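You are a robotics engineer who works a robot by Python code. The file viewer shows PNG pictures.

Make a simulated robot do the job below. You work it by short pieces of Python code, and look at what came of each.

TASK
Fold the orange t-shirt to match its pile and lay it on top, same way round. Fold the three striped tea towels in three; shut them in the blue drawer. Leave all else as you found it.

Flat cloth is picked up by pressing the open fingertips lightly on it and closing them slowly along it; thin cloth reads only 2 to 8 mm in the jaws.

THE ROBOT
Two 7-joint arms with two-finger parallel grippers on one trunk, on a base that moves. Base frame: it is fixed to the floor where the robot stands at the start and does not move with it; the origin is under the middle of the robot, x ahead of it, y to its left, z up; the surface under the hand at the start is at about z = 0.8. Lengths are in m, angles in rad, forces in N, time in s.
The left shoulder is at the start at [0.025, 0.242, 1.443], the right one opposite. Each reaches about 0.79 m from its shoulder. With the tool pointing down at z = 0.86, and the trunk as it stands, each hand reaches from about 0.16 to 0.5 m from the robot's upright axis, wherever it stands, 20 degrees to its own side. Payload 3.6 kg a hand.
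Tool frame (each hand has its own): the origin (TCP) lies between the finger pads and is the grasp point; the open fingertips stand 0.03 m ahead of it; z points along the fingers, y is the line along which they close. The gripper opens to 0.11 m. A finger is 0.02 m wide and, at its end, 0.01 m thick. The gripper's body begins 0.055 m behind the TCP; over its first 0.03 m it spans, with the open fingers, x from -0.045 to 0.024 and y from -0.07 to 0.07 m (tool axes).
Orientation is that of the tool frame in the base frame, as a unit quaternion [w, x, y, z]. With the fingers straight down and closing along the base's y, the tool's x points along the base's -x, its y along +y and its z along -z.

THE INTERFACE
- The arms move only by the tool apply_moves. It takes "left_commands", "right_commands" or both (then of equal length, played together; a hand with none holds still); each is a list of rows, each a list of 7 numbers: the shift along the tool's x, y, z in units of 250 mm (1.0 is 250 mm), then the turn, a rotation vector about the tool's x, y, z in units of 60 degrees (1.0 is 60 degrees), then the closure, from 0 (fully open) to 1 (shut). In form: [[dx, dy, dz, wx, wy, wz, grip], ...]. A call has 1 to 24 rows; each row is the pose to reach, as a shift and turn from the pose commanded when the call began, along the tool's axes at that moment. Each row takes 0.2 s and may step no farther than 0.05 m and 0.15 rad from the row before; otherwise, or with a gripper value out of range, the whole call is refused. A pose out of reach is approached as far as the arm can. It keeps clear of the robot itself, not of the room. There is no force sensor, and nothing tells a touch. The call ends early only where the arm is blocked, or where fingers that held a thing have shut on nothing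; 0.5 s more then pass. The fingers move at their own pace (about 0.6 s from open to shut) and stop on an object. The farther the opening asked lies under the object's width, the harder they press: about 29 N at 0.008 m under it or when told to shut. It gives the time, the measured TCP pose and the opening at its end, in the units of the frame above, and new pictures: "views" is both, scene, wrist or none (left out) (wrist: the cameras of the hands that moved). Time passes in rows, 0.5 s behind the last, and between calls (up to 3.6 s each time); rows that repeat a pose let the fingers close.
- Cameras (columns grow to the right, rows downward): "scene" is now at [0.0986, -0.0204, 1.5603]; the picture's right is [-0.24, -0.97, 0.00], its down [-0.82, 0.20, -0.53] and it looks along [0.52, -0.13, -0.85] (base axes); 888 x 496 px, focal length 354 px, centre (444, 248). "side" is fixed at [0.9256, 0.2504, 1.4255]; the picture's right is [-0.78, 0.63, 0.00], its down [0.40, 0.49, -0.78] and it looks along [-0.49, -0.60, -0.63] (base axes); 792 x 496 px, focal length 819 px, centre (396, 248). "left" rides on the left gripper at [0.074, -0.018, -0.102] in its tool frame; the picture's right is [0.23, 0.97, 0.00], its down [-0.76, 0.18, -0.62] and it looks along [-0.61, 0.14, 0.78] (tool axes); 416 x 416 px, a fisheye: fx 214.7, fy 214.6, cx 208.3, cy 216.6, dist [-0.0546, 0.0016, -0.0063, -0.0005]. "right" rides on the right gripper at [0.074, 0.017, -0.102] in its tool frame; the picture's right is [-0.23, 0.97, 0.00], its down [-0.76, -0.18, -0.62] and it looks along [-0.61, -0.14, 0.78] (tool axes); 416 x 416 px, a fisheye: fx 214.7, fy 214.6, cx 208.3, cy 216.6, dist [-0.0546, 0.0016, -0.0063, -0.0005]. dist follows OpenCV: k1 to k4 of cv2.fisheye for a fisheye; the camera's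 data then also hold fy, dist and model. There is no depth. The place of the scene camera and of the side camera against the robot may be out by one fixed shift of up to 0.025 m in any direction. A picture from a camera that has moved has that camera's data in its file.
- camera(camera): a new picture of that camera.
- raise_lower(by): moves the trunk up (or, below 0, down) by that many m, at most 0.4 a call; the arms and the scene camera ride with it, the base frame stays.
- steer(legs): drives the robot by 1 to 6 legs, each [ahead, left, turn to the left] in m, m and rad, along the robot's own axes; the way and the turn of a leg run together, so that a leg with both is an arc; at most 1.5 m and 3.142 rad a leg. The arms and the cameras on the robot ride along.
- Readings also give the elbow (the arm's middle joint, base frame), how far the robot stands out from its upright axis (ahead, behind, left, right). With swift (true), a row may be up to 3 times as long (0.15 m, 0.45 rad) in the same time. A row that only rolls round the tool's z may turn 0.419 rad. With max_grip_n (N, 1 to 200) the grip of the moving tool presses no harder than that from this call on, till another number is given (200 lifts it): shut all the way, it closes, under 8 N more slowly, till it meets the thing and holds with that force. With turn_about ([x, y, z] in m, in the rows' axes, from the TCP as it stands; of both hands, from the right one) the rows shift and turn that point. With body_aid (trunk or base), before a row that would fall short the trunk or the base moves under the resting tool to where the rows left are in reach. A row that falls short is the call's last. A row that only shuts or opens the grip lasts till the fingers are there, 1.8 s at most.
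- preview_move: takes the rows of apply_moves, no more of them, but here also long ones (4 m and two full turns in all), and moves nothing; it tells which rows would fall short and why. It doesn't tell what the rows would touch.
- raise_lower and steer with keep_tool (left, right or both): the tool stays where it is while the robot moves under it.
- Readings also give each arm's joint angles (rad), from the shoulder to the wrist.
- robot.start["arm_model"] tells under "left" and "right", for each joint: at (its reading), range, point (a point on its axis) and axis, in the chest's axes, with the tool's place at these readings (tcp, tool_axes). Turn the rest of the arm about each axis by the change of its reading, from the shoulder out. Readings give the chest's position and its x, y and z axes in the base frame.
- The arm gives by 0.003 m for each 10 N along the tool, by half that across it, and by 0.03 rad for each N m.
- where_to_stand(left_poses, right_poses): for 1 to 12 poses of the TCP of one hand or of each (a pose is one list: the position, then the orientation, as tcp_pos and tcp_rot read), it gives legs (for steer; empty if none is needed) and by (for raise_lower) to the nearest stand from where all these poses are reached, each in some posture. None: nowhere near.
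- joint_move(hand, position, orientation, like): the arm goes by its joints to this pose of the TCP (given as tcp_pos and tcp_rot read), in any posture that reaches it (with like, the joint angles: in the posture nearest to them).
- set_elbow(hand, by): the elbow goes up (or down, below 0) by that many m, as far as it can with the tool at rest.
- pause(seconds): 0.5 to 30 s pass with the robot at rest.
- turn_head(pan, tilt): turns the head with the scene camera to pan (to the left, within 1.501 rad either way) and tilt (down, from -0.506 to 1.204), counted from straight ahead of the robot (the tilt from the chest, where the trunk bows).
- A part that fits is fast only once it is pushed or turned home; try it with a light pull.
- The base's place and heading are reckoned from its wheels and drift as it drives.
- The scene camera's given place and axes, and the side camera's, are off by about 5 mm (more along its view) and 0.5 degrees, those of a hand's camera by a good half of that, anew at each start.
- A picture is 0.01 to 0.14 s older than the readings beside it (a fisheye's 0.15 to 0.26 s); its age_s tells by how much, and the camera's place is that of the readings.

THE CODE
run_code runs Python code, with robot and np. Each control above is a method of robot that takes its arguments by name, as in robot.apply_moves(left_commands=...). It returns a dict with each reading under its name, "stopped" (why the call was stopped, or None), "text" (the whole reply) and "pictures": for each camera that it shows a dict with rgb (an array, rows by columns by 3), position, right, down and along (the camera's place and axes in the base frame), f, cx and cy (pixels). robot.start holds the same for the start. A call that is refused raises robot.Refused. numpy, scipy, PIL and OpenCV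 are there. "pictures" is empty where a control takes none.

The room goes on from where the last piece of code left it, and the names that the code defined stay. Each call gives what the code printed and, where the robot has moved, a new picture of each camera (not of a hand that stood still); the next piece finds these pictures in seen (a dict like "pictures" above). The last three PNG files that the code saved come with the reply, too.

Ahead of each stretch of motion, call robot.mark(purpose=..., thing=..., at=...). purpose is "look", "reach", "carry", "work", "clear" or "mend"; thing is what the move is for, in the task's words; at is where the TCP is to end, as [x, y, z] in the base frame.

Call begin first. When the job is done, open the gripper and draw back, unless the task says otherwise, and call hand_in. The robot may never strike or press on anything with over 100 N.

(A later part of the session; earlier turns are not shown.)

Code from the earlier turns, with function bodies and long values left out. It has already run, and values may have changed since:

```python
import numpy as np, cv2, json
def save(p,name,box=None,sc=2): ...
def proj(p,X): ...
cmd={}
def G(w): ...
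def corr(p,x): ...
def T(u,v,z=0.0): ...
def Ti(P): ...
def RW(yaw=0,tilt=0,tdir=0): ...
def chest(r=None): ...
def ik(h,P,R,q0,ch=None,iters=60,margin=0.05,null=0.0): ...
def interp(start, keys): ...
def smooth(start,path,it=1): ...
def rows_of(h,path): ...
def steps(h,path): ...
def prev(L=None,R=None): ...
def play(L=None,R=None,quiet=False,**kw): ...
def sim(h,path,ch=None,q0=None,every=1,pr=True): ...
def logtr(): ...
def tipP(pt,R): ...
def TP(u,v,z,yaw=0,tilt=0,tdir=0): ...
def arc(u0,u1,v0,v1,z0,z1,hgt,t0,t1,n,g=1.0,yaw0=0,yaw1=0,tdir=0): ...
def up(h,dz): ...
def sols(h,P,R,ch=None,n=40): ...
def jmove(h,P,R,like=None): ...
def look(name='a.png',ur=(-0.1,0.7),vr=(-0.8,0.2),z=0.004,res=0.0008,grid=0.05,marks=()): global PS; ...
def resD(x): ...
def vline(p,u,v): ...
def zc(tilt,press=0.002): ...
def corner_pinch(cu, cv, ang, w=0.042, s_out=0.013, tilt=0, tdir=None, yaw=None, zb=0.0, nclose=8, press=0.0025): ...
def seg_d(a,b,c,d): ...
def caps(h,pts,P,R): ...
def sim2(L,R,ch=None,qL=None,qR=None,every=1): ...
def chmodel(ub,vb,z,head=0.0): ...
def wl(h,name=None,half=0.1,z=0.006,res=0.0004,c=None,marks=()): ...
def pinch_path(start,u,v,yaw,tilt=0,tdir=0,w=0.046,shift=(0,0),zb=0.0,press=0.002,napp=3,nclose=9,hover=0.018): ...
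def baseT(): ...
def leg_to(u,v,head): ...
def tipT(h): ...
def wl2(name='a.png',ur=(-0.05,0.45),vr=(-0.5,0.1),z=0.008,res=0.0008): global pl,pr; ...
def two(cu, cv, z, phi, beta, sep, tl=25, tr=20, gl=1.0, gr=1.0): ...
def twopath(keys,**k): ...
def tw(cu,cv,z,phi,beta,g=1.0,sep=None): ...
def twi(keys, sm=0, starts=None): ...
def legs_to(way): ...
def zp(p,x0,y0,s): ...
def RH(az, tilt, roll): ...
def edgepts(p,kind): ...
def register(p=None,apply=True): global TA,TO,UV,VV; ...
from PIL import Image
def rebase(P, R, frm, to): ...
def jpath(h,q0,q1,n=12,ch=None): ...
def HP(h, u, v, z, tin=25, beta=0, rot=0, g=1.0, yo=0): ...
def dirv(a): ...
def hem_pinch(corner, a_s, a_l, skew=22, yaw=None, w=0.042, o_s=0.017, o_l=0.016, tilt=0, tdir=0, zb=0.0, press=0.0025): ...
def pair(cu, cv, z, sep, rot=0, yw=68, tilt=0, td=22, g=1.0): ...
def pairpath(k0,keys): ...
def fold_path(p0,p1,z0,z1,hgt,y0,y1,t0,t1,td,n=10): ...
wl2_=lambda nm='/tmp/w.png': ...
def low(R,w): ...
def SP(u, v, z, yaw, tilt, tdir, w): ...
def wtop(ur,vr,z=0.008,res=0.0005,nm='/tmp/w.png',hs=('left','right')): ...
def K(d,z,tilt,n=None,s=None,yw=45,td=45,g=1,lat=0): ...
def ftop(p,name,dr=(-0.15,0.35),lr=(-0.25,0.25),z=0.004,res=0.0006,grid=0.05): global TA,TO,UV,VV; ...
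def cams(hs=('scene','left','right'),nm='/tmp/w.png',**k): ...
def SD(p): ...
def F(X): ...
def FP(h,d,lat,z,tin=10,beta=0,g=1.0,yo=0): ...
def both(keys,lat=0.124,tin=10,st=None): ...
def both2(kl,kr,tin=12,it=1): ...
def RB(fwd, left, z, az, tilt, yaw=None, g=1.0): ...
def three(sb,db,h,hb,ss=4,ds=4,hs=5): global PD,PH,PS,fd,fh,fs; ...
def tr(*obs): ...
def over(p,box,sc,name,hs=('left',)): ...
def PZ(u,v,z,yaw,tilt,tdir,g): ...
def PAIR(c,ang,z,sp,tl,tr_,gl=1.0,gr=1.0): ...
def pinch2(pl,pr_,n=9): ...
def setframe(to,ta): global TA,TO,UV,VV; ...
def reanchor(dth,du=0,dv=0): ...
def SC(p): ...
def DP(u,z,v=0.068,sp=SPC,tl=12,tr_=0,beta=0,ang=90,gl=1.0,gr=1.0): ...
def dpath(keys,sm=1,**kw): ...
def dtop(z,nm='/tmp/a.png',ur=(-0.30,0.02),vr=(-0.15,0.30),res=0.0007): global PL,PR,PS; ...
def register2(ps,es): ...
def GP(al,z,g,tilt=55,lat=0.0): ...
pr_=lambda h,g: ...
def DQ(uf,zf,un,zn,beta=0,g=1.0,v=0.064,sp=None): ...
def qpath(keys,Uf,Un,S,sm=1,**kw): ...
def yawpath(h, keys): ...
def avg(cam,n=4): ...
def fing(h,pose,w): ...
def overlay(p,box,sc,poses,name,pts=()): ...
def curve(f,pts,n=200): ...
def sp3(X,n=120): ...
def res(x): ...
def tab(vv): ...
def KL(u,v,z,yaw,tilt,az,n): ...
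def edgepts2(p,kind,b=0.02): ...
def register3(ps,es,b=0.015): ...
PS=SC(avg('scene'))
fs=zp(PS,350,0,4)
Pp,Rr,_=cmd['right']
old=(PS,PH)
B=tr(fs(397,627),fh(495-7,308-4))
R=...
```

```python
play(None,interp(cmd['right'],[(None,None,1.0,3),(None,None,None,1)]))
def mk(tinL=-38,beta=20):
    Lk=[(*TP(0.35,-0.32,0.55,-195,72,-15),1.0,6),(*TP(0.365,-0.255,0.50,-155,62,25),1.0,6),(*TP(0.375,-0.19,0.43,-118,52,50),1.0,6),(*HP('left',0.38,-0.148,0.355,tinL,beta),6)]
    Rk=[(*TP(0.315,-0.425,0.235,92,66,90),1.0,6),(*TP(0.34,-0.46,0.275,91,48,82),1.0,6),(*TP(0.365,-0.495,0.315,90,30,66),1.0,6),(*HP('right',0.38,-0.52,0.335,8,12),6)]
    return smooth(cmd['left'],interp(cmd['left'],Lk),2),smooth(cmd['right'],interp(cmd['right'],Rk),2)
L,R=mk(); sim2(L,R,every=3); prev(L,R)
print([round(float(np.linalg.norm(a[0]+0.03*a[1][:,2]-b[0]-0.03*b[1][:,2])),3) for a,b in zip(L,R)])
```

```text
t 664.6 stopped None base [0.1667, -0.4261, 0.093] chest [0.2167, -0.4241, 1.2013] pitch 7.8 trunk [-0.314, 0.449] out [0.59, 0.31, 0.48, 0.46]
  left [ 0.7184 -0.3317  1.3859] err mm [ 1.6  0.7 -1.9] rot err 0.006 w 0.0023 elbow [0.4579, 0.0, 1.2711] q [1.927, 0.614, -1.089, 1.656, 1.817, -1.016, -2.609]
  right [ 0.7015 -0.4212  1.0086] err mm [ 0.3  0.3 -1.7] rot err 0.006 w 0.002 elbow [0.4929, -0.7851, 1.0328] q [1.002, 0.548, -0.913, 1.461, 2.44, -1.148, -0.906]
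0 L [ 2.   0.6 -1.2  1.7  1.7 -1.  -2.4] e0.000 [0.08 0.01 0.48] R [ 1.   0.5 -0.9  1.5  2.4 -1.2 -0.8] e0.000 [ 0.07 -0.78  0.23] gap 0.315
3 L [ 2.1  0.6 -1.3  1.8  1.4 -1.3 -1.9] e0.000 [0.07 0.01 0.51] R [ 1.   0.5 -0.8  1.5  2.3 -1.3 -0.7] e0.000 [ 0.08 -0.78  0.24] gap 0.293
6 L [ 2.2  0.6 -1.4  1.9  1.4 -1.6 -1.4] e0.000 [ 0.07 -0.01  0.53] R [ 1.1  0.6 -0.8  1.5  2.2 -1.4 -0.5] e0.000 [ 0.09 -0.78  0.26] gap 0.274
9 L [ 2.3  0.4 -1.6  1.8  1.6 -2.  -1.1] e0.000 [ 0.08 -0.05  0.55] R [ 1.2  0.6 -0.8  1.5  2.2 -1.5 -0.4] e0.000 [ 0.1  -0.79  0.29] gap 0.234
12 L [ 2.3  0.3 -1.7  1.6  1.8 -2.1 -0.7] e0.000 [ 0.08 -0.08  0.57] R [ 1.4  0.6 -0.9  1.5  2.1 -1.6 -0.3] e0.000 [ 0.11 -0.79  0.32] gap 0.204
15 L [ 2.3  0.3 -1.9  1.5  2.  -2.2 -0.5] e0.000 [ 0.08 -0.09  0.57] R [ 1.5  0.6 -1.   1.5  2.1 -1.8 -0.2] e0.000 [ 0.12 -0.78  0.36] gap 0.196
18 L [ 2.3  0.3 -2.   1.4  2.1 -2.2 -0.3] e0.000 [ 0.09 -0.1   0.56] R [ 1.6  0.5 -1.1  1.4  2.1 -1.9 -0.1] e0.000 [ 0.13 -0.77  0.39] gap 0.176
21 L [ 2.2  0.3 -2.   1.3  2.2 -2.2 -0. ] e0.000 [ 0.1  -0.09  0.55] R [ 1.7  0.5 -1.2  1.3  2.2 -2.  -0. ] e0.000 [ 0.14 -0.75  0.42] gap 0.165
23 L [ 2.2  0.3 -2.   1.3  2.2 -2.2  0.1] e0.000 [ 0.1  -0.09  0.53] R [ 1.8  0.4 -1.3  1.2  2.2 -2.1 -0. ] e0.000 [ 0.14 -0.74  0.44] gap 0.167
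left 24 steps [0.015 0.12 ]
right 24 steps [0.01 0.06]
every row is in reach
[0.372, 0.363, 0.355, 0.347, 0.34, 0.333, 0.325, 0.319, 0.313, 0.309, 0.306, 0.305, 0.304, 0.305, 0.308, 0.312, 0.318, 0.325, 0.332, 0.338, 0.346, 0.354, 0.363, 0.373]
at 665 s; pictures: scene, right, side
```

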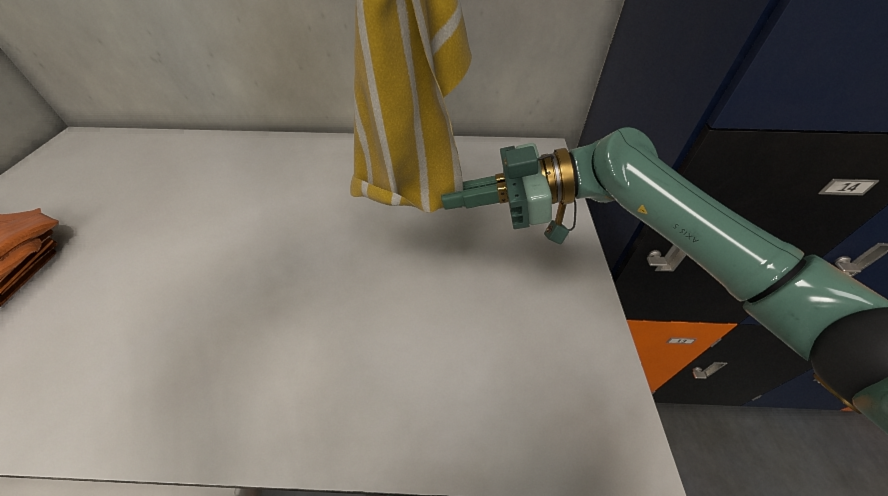

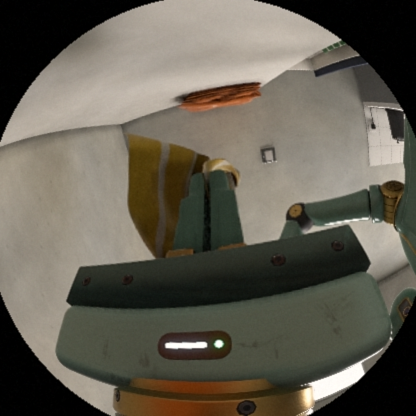

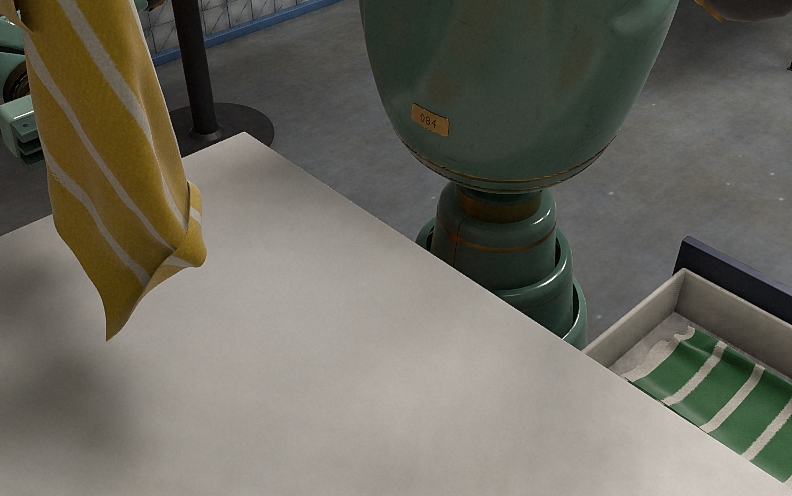

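```python
Lk=[(*TP(0.355,-0.31,0.555,-195,74,-15),1.0,6),(*TP(0.372,-0.24,0.505,-156,66,22),1.0,6),(*TP(0.38,-0.18,0.435,-120,56,47),1.0,6),(*HP('left',0.385,-0.148,0.355,-38,23),6)]
Rk=[(*TP(0.315,-0.425,0.235,92,66,90),1.0,6),(*TP(0.34,-0.46,0.275,91,48,82),1.0,6),(*TP(0.365,-0.495,0.315,90,30,66),1.0,6),(*HP('right',0.385,-0.52,0.338,8,16),6)]
L,R=smooth(cmd['left'],interp(cmd['left'],Lk),2),smooth(cmd['right'],interp(cmd['right'],Rk),2)
robot.mark(purpose='work',thing='yellow striped tea towel',at=list(T(0.385,-0.334,0.37)))
if prev(L,R):
    play(L,R)
    PS=SC(avg('scene',2)); save(PS,'/tmp/s.png',(200,0,640,330),3)
```

```text
left 24 steps [0.014 0.112]
right 24 steps [0.01 0.06]
every row is in reach
t 669.9 stopped None base [0.1667, -0.4261, 0.093] chest [0.2172, -0.4239, 1.2006] pitch 7.8 trunk [-0.314, 0.449] out [0.65, 0.31, 0.38, 0.42]
  left [ 0.7613 -0.1536  1.1748] err mm [ 1.9  0.1 -2. ] rot err 0.005 w 0.0023 elbow [0.4841, -0.0919, 1.3289] q [2.185, 0.293, -1.991, 1.279, 2.129, -2.166, 0.134]
  right [ 0.7833 -0.5098  1.1654] err mm [ 0.6  0.9 -1.2] rot err 0.002 w 0.002 elbow [0.552, -0.7501, 1.2638] q [1.92, 0.463, -1.426, 1.307, 2.18, -1.904, -0.091]
at 670 s; pictures: scene, right, left, side, s.png
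```

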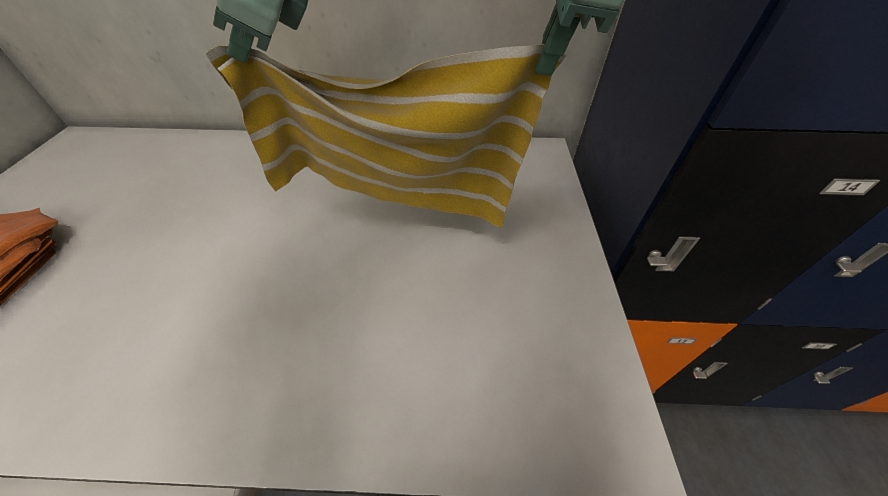

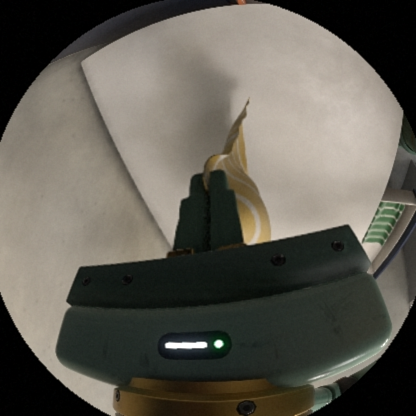

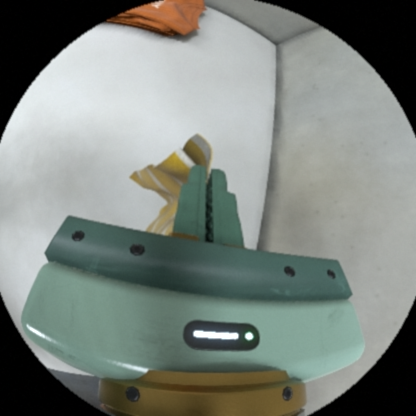

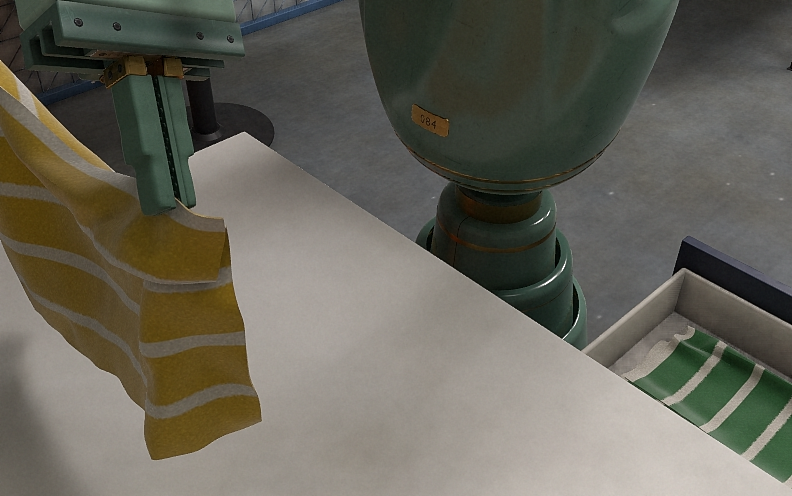

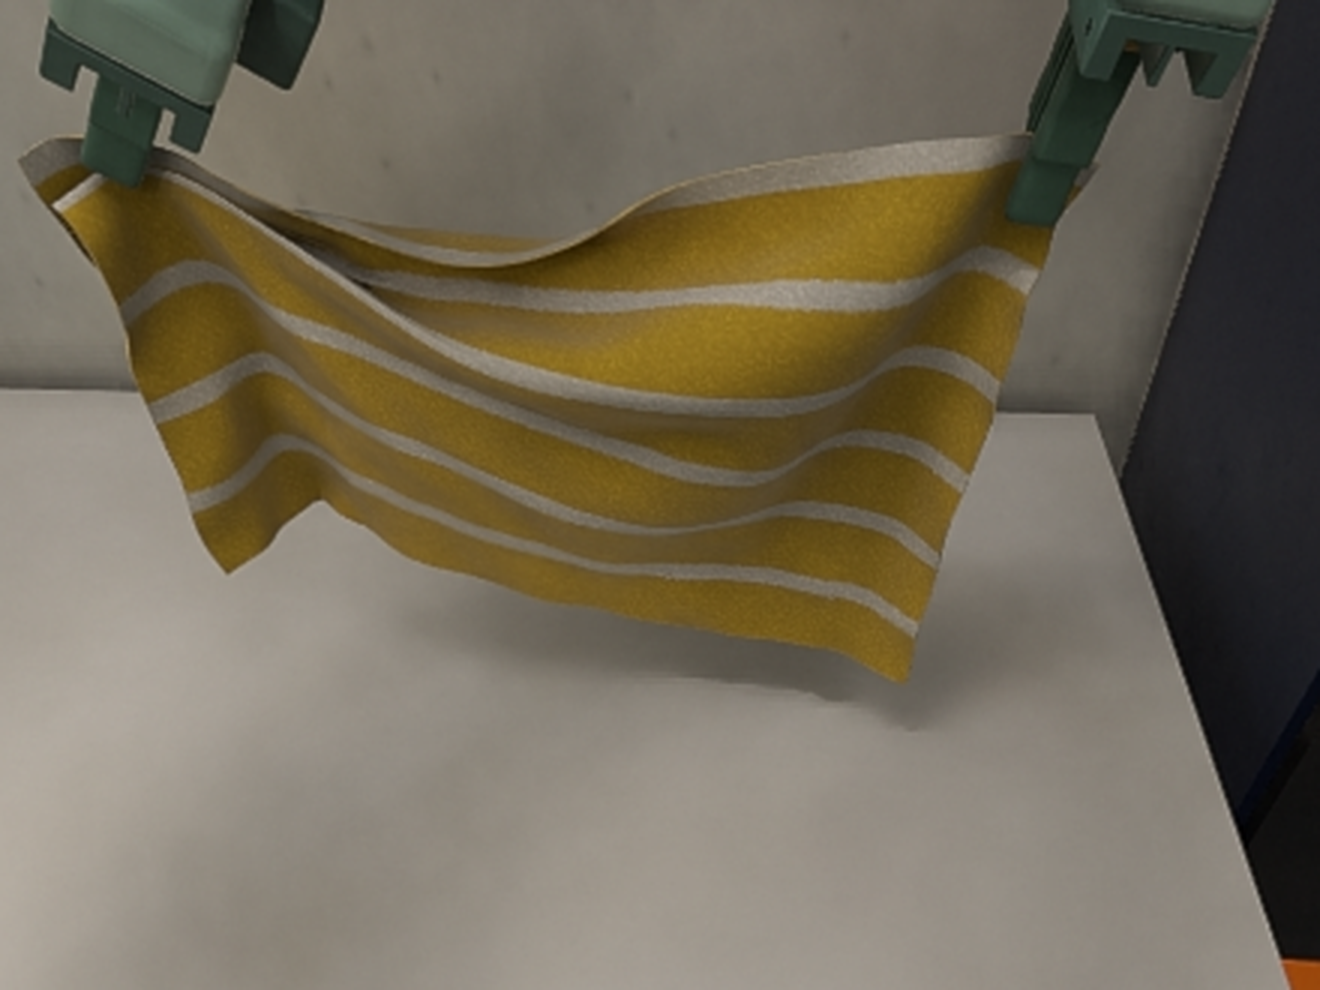

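```python
PS=SC(avg('scene')); PD=SD(avg('side')); PL=avg('left')
save(PS,'/tmp/s.png',(195,20,345,140),7); save(PD,'/tmp/d.png',(20,120,280,340),4); save(PL,'/tmp/l.png',(115,115,255,245),7)
```

```text
at 671 s; pictures: s.png, d.png, l.png
```

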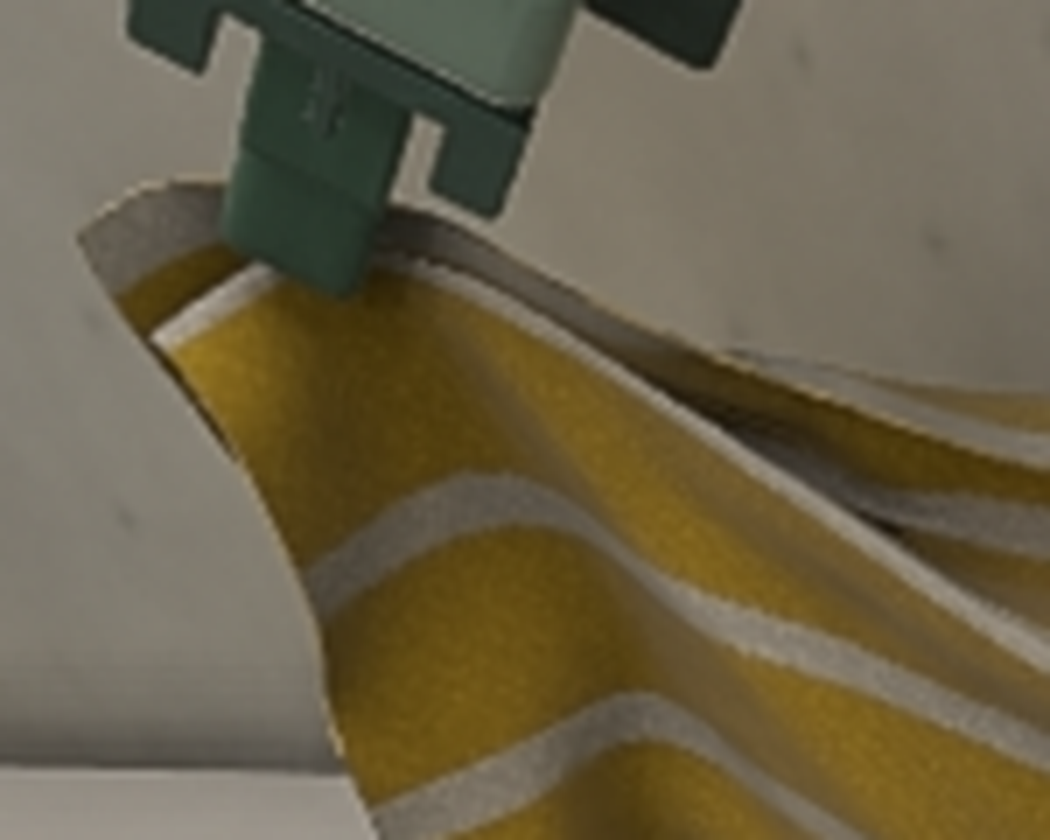

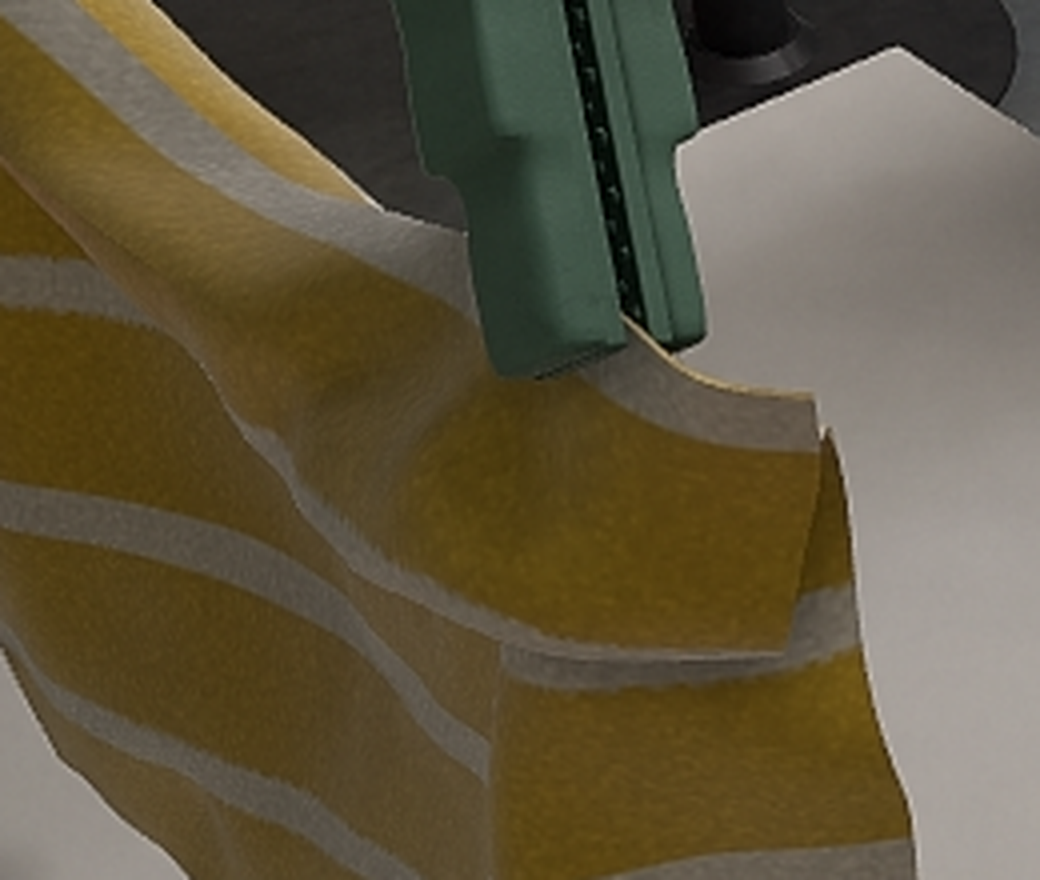

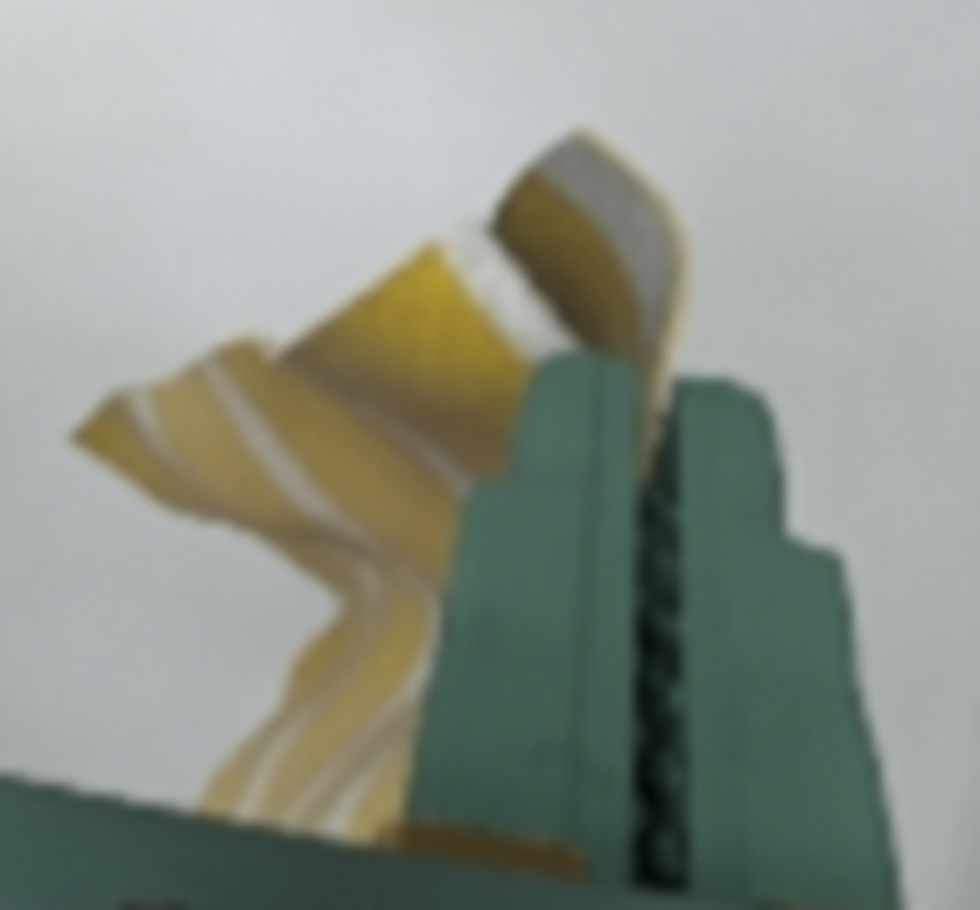

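```python
Rk=[(*TP(0.383,-0.52,0.42,102,22,-8),1.0,5),(*TP(0.375,-0.515,0.50,118,45,-33),1.0,5),(*TP(0.365,-0.505,0.56,132,62,-40),1.0,5),(*TP(0.36,-0.50,0.585,138,68,-42),1.0,5)]
Lk=[(*TP(0.375,-0.175,0.325,-82,22,40),1.0,5),(*TP(0.355,-0.245,0.275,-68,22,-28),1.0,5),(*TP(0.335,-0.35,0.225,-52,40,-42),1.0,5),(*TP(0.315,-0.455,0.203,-42,54,-42),1.0,5)]
L,R=smooth(cmd['left'],interp(cmd['left'],Lk),2),smooth(cmd['right'],interp(cmd['right'],Rk),2)
sim2(L,R,every=2); prev(L,R)
print([round(float(np.linalg.norm(a[0]+0.03*a[1][:,2]-b[0]-0.03*b[1][:,2])),3) for a,b in zip(L,R)])
```

```text
0 L [ 2.2  0.3 -1.9  1.3  2.1 -2.1  0.1] e0.000 [ 0.1  -0.08  0.53] R [ 2.   0.4 -1.4  1.3  2.2 -2.  -0.1] e0.000 [ 0.13 -0.74  0.48] gap 0.168
2 L [ 2.1  0.4 -1.8  1.3  2.2 -2.1  0.1] e0.000 [ 0.1  -0.05  0.51] R [ 2.   0.4 -1.5  1.3  2.2 -2.1 -0.1] e0.000 [ 0.13 -0.73  0.5 ] gap 0.177
4 L [ 2.1  0.5 -1.7  1.4  2.2 -2.   0.1] e0.000 [ 0.1  -0.03  0.5 ] R [ 2.1  0.3 -1.5  1.2  2.2 -2.1 -0.2] e0.000 [ 0.12 -0.71  0.52] gap 0.186
6 L [ 2.   0.5 -1.7  1.4  2.1 -1.9  0.1] e0.000 [ 0.1  -0.02  0.48] R [ 2.2  0.3 -1.6  1.2  2.2 -2.2 -0.2] e0.000 [ 0.12 -0.69  0.55] gap 0.182
8 L [ 1.9  0.6 -1.6  1.5  2.1 -1.7  0.2] e0.000 [ 0.09 -0.    0.46] R [ 2.3  0.2 -1.6  1.2  2.2 -2.2 -0.3] e0.000 [ 0.1  -0.68  0.57] gap 0.182
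10 L [ 1.8  0.6 -1.5  1.6  1.9 -1.5  0.3] e0.000 [0.09 0.01 0.43] R [ 2.4  0.2 -1.7  1.2  2.2 -2.3 -0.4] e0.000 [ 0.09 -0.66  0.59] gap 0.181
12 L [ 1.7  0.6 -1.5  1.8  1.7 -1.3  0.5] e0.000 [0.09 0.01 0.41] R [ 2.4  0.1 -1.8  1.2  2.2 -2.3 -0.5] e0.000 [ 0.08 -0.64  0.6 ] gap 0.182
14 L [ 1.7  0.6 -1.5  1.8  1.5 -1.2  0.7] e0.000 [0.1  0.   0.38] R [ 2.5  0.1 -1.8  1.2  2.1 -2.3 -0.6] e0.000 [ 0.07 -0.63  0.61] gap 0.193
16 L [ 1.6  0.5 -1.5  1.9  1.3 -1.1  0.9] e0.000 [ 0.11 -0.02  0.36] R [ 2.5  0.  -1.9  1.2  2.1 -2.3 -0.6] e0.000 [ 0.07 -0.62  0.62] gap 0.203
18 L [ 1.5  0.5 -1.5  1.9  1.1 -1.1  1.1] e0.000 [ 0.11 -0.04  0.33] R [ 2.5  0.  -1.9  1.2  2.1 -2.3 -0.7] e0.000 [ 0.06 -0.61  0.62] gap 0.219
19 L [ 1.4  0.4 -1.5  1.9  0.9 -1.1  1.2] e0.000 [ 0.11 -0.05  0.32] R [ 2.5 -0.  -1.9  1.2  2.1 -2.3 -0.7] e0.000 [ 0.06 -0.61  0.62] gap 0.230
left 20 steps [0.023 0.105]
right 20 steps [0.016 0.114]
every row is in reach
[0.367, 0.363, 0.36, 0.358, 0.355, 0.352, 0.348, 0.347, 0.348, 0.349, 0.35, 0.351, 0.355, 0.361, 0.366, 0.37, 0.373, 0.376, 0.381, 0.387]
at 671 s; pictures: scene, side
```

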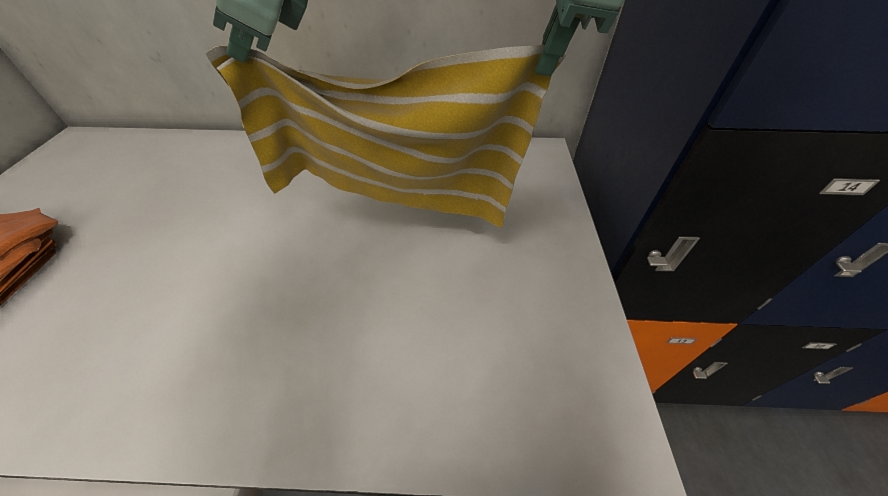

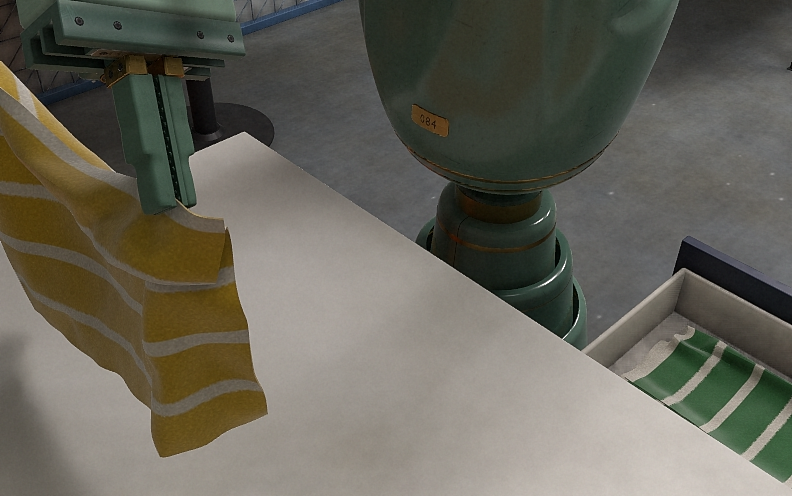

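```python
Rk=[(*TP(0.383,-0.52,0.42,104,24,-5),1.0,5),(*TP(0.375,-0.515,0.50,123,47,-26),1.0,5),(*TP(0.365,-0.508,0.56,140,64,-32),1.0,5),(*TP(0.36,-0.505,0.585,146,70,-34),1.0,5)]
Lk=[(*TP(0.375,-0.175,0.325,-82,22,40),1.0,5),(*TP(0.355,-0.245,0.275,-66,22,-26),1.0,5),(*TP(0.335,-0.35,0.228,-48,40,-38),1.0,5),(*TP(0.312,-0.465,0.21,-36,56,-36),1.0,5)]
L,R=smooth(cmd['left'],interp(cmd['left'],Lk),2),smooth(cmd['right'],interp(cmd['right'],Rk),2)
L+=interp(L[-1],[(None,None,None,1),(None,None,G(0.044),3)])
robot.mark(purpose='mend',thing='yellow striped tea towel',at=list(L[-1][0]))
if prev(L,R):
    play(L,R)
    three((380,40,640,300),(0,0,300,300),'left',(90,60,330,300),ss=4,ds=3,hs=4)
```

```text
left 24 steps [0.024 0.107]
right 24 steps [0.016 0.119]
every row is in reach
t 676.5 stopped None base [0.1667, -0.4261, 0.093] chest [0.2168, -0.4241, 1.2012] pitch 7.8 trunk [-0.314, 0.449] out [0.6, 0.31, 0.37, 0.32]
  left [ 0.6951 -0.4422  1.0248] err mm [ 1.8  0.1 -2. ] rot err 0.007 w 0.0442 elbow [0.5031, -0.0741, 1.1451] q [1.529, 0.354, -1.6, 1.908, 0.826, -1.183, 1.513]
  right [ 0.7412 -0.478   1.3934] err mm [ 0.8  0.3 -1.9] rot err 0.004 w 0.002 elbow [0.5, -0.657, 1.397] q [2.4, 0.145, -1.655, 1.37, 1.939, -2.45, -0.668]
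at 677 s; pictures: scene, right, left, side, s.png, d.png, h.png
```

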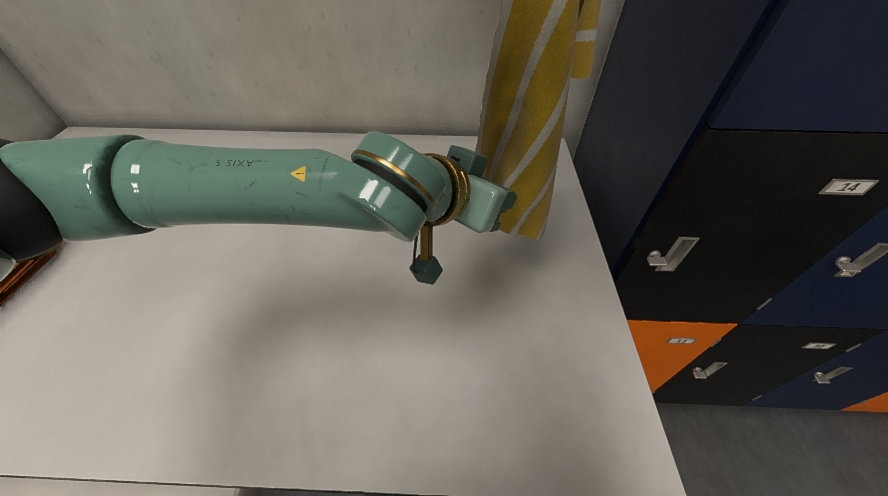

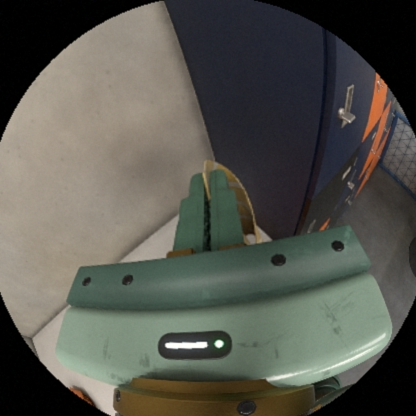

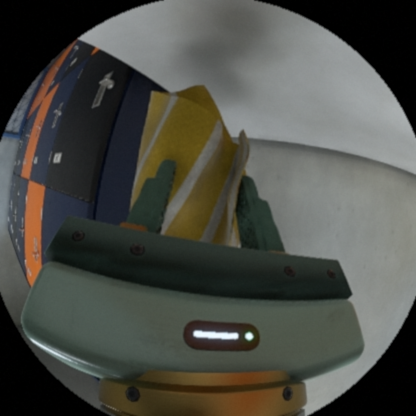

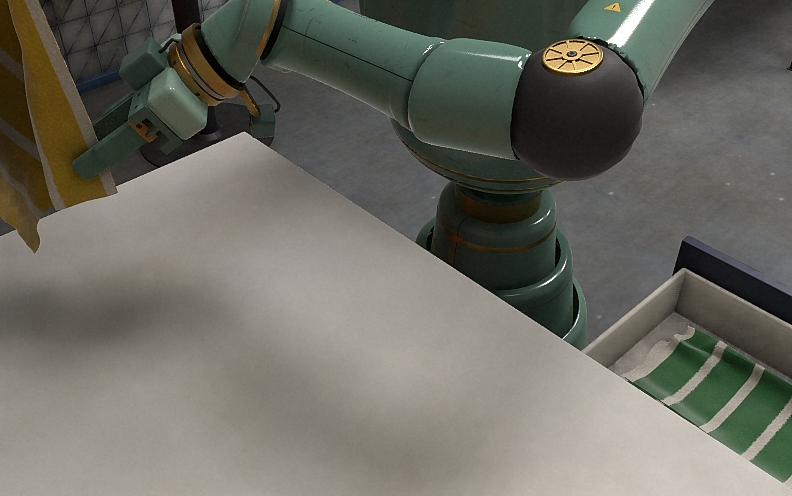

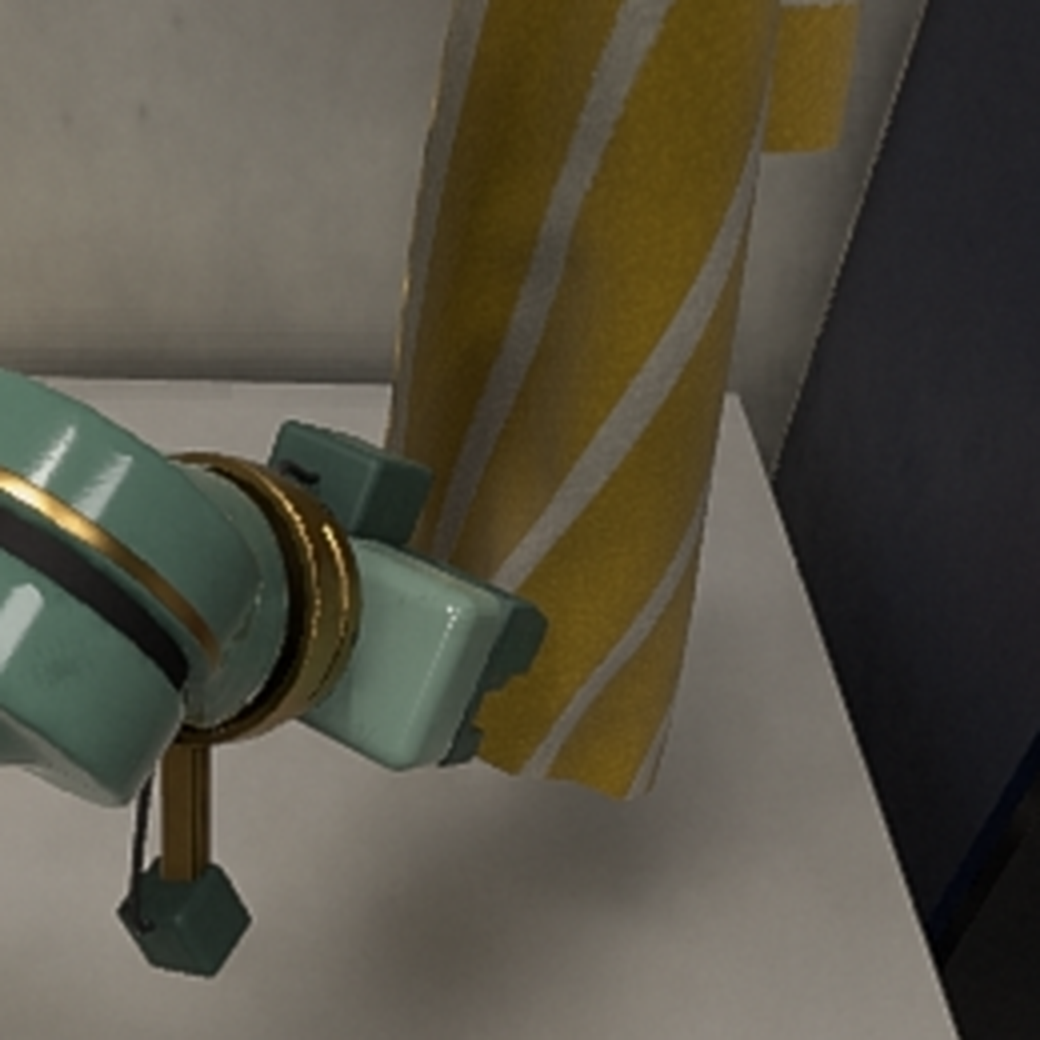

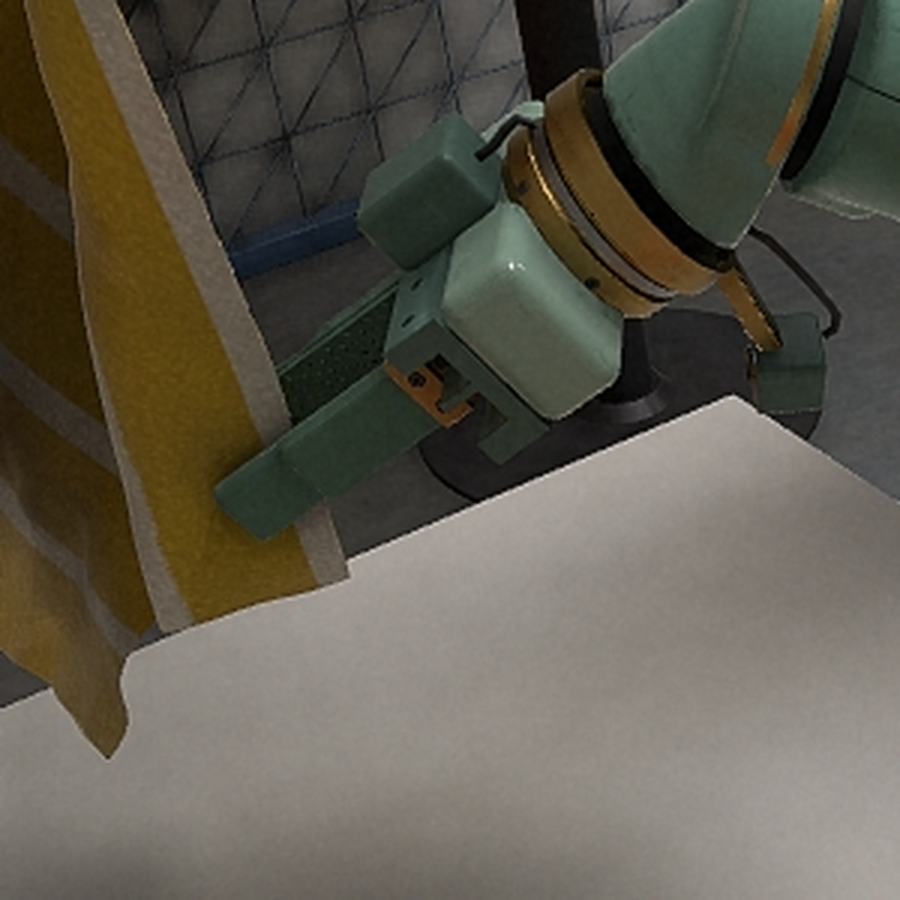

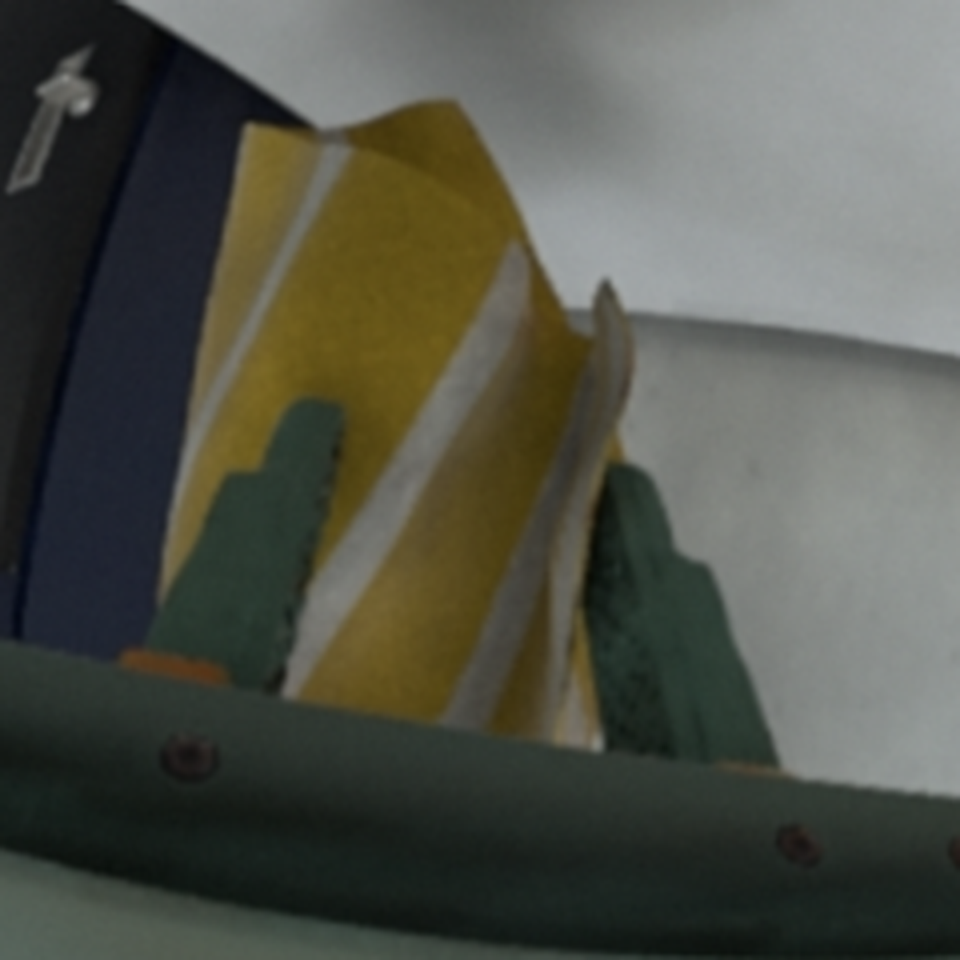

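```python
Pp,Rr,_=cmd['left']; t0=tipT('left'); yv=tab(Rr[:,1]); f=dirv(-36)
t1=t0+0.015*yv-0.006*np.r_[f,0]+np.array([0,0,-0.012])
L=interp(cmd['left'],[(*TP(*t1,-36,66,-36),G(0.036),3),(None,None,1.0,4),(None,None,None,1)])
if prev(L):
    play(L)
    three((380,40,640,300),(0,0,300,300),'left',(90,60,330,300),ss=4,ds=3,hs=4)
```

```text
left 8 steps [0.008 0.058]
every row is in reach
t 682.0 stopped None base [0.1667, -0.4261, 0.093] chest [0.2168, -0.4241, 1.2012] pitch 7.8 trunk [-0.314, 0.449] out [0.6, 0.31, 0.4, 0.32]
  left [ 0.6967 -0.4247  1.0086] err mm [ 2.5  0.4 -1.6] rot err 0.003 w 0.002 elbow [0.482, -0.0509, 1.105] q [1.384, 0.438, -1.587, 1.953, 0.473, -1.077, 1.559]
  right [ 0.7412 -0.478   1.3934] err mm [ 0.8  0.3 -1.9] rot err 0.005 w 0.002 elbow [0.5, -0.657, 1.397] q [2.4, 0.145, -1.655, 1.37, 1.939, -2.45, -0.668]
at 682 s; pictures: scene, left, side, s.png, d.png, h.png
```

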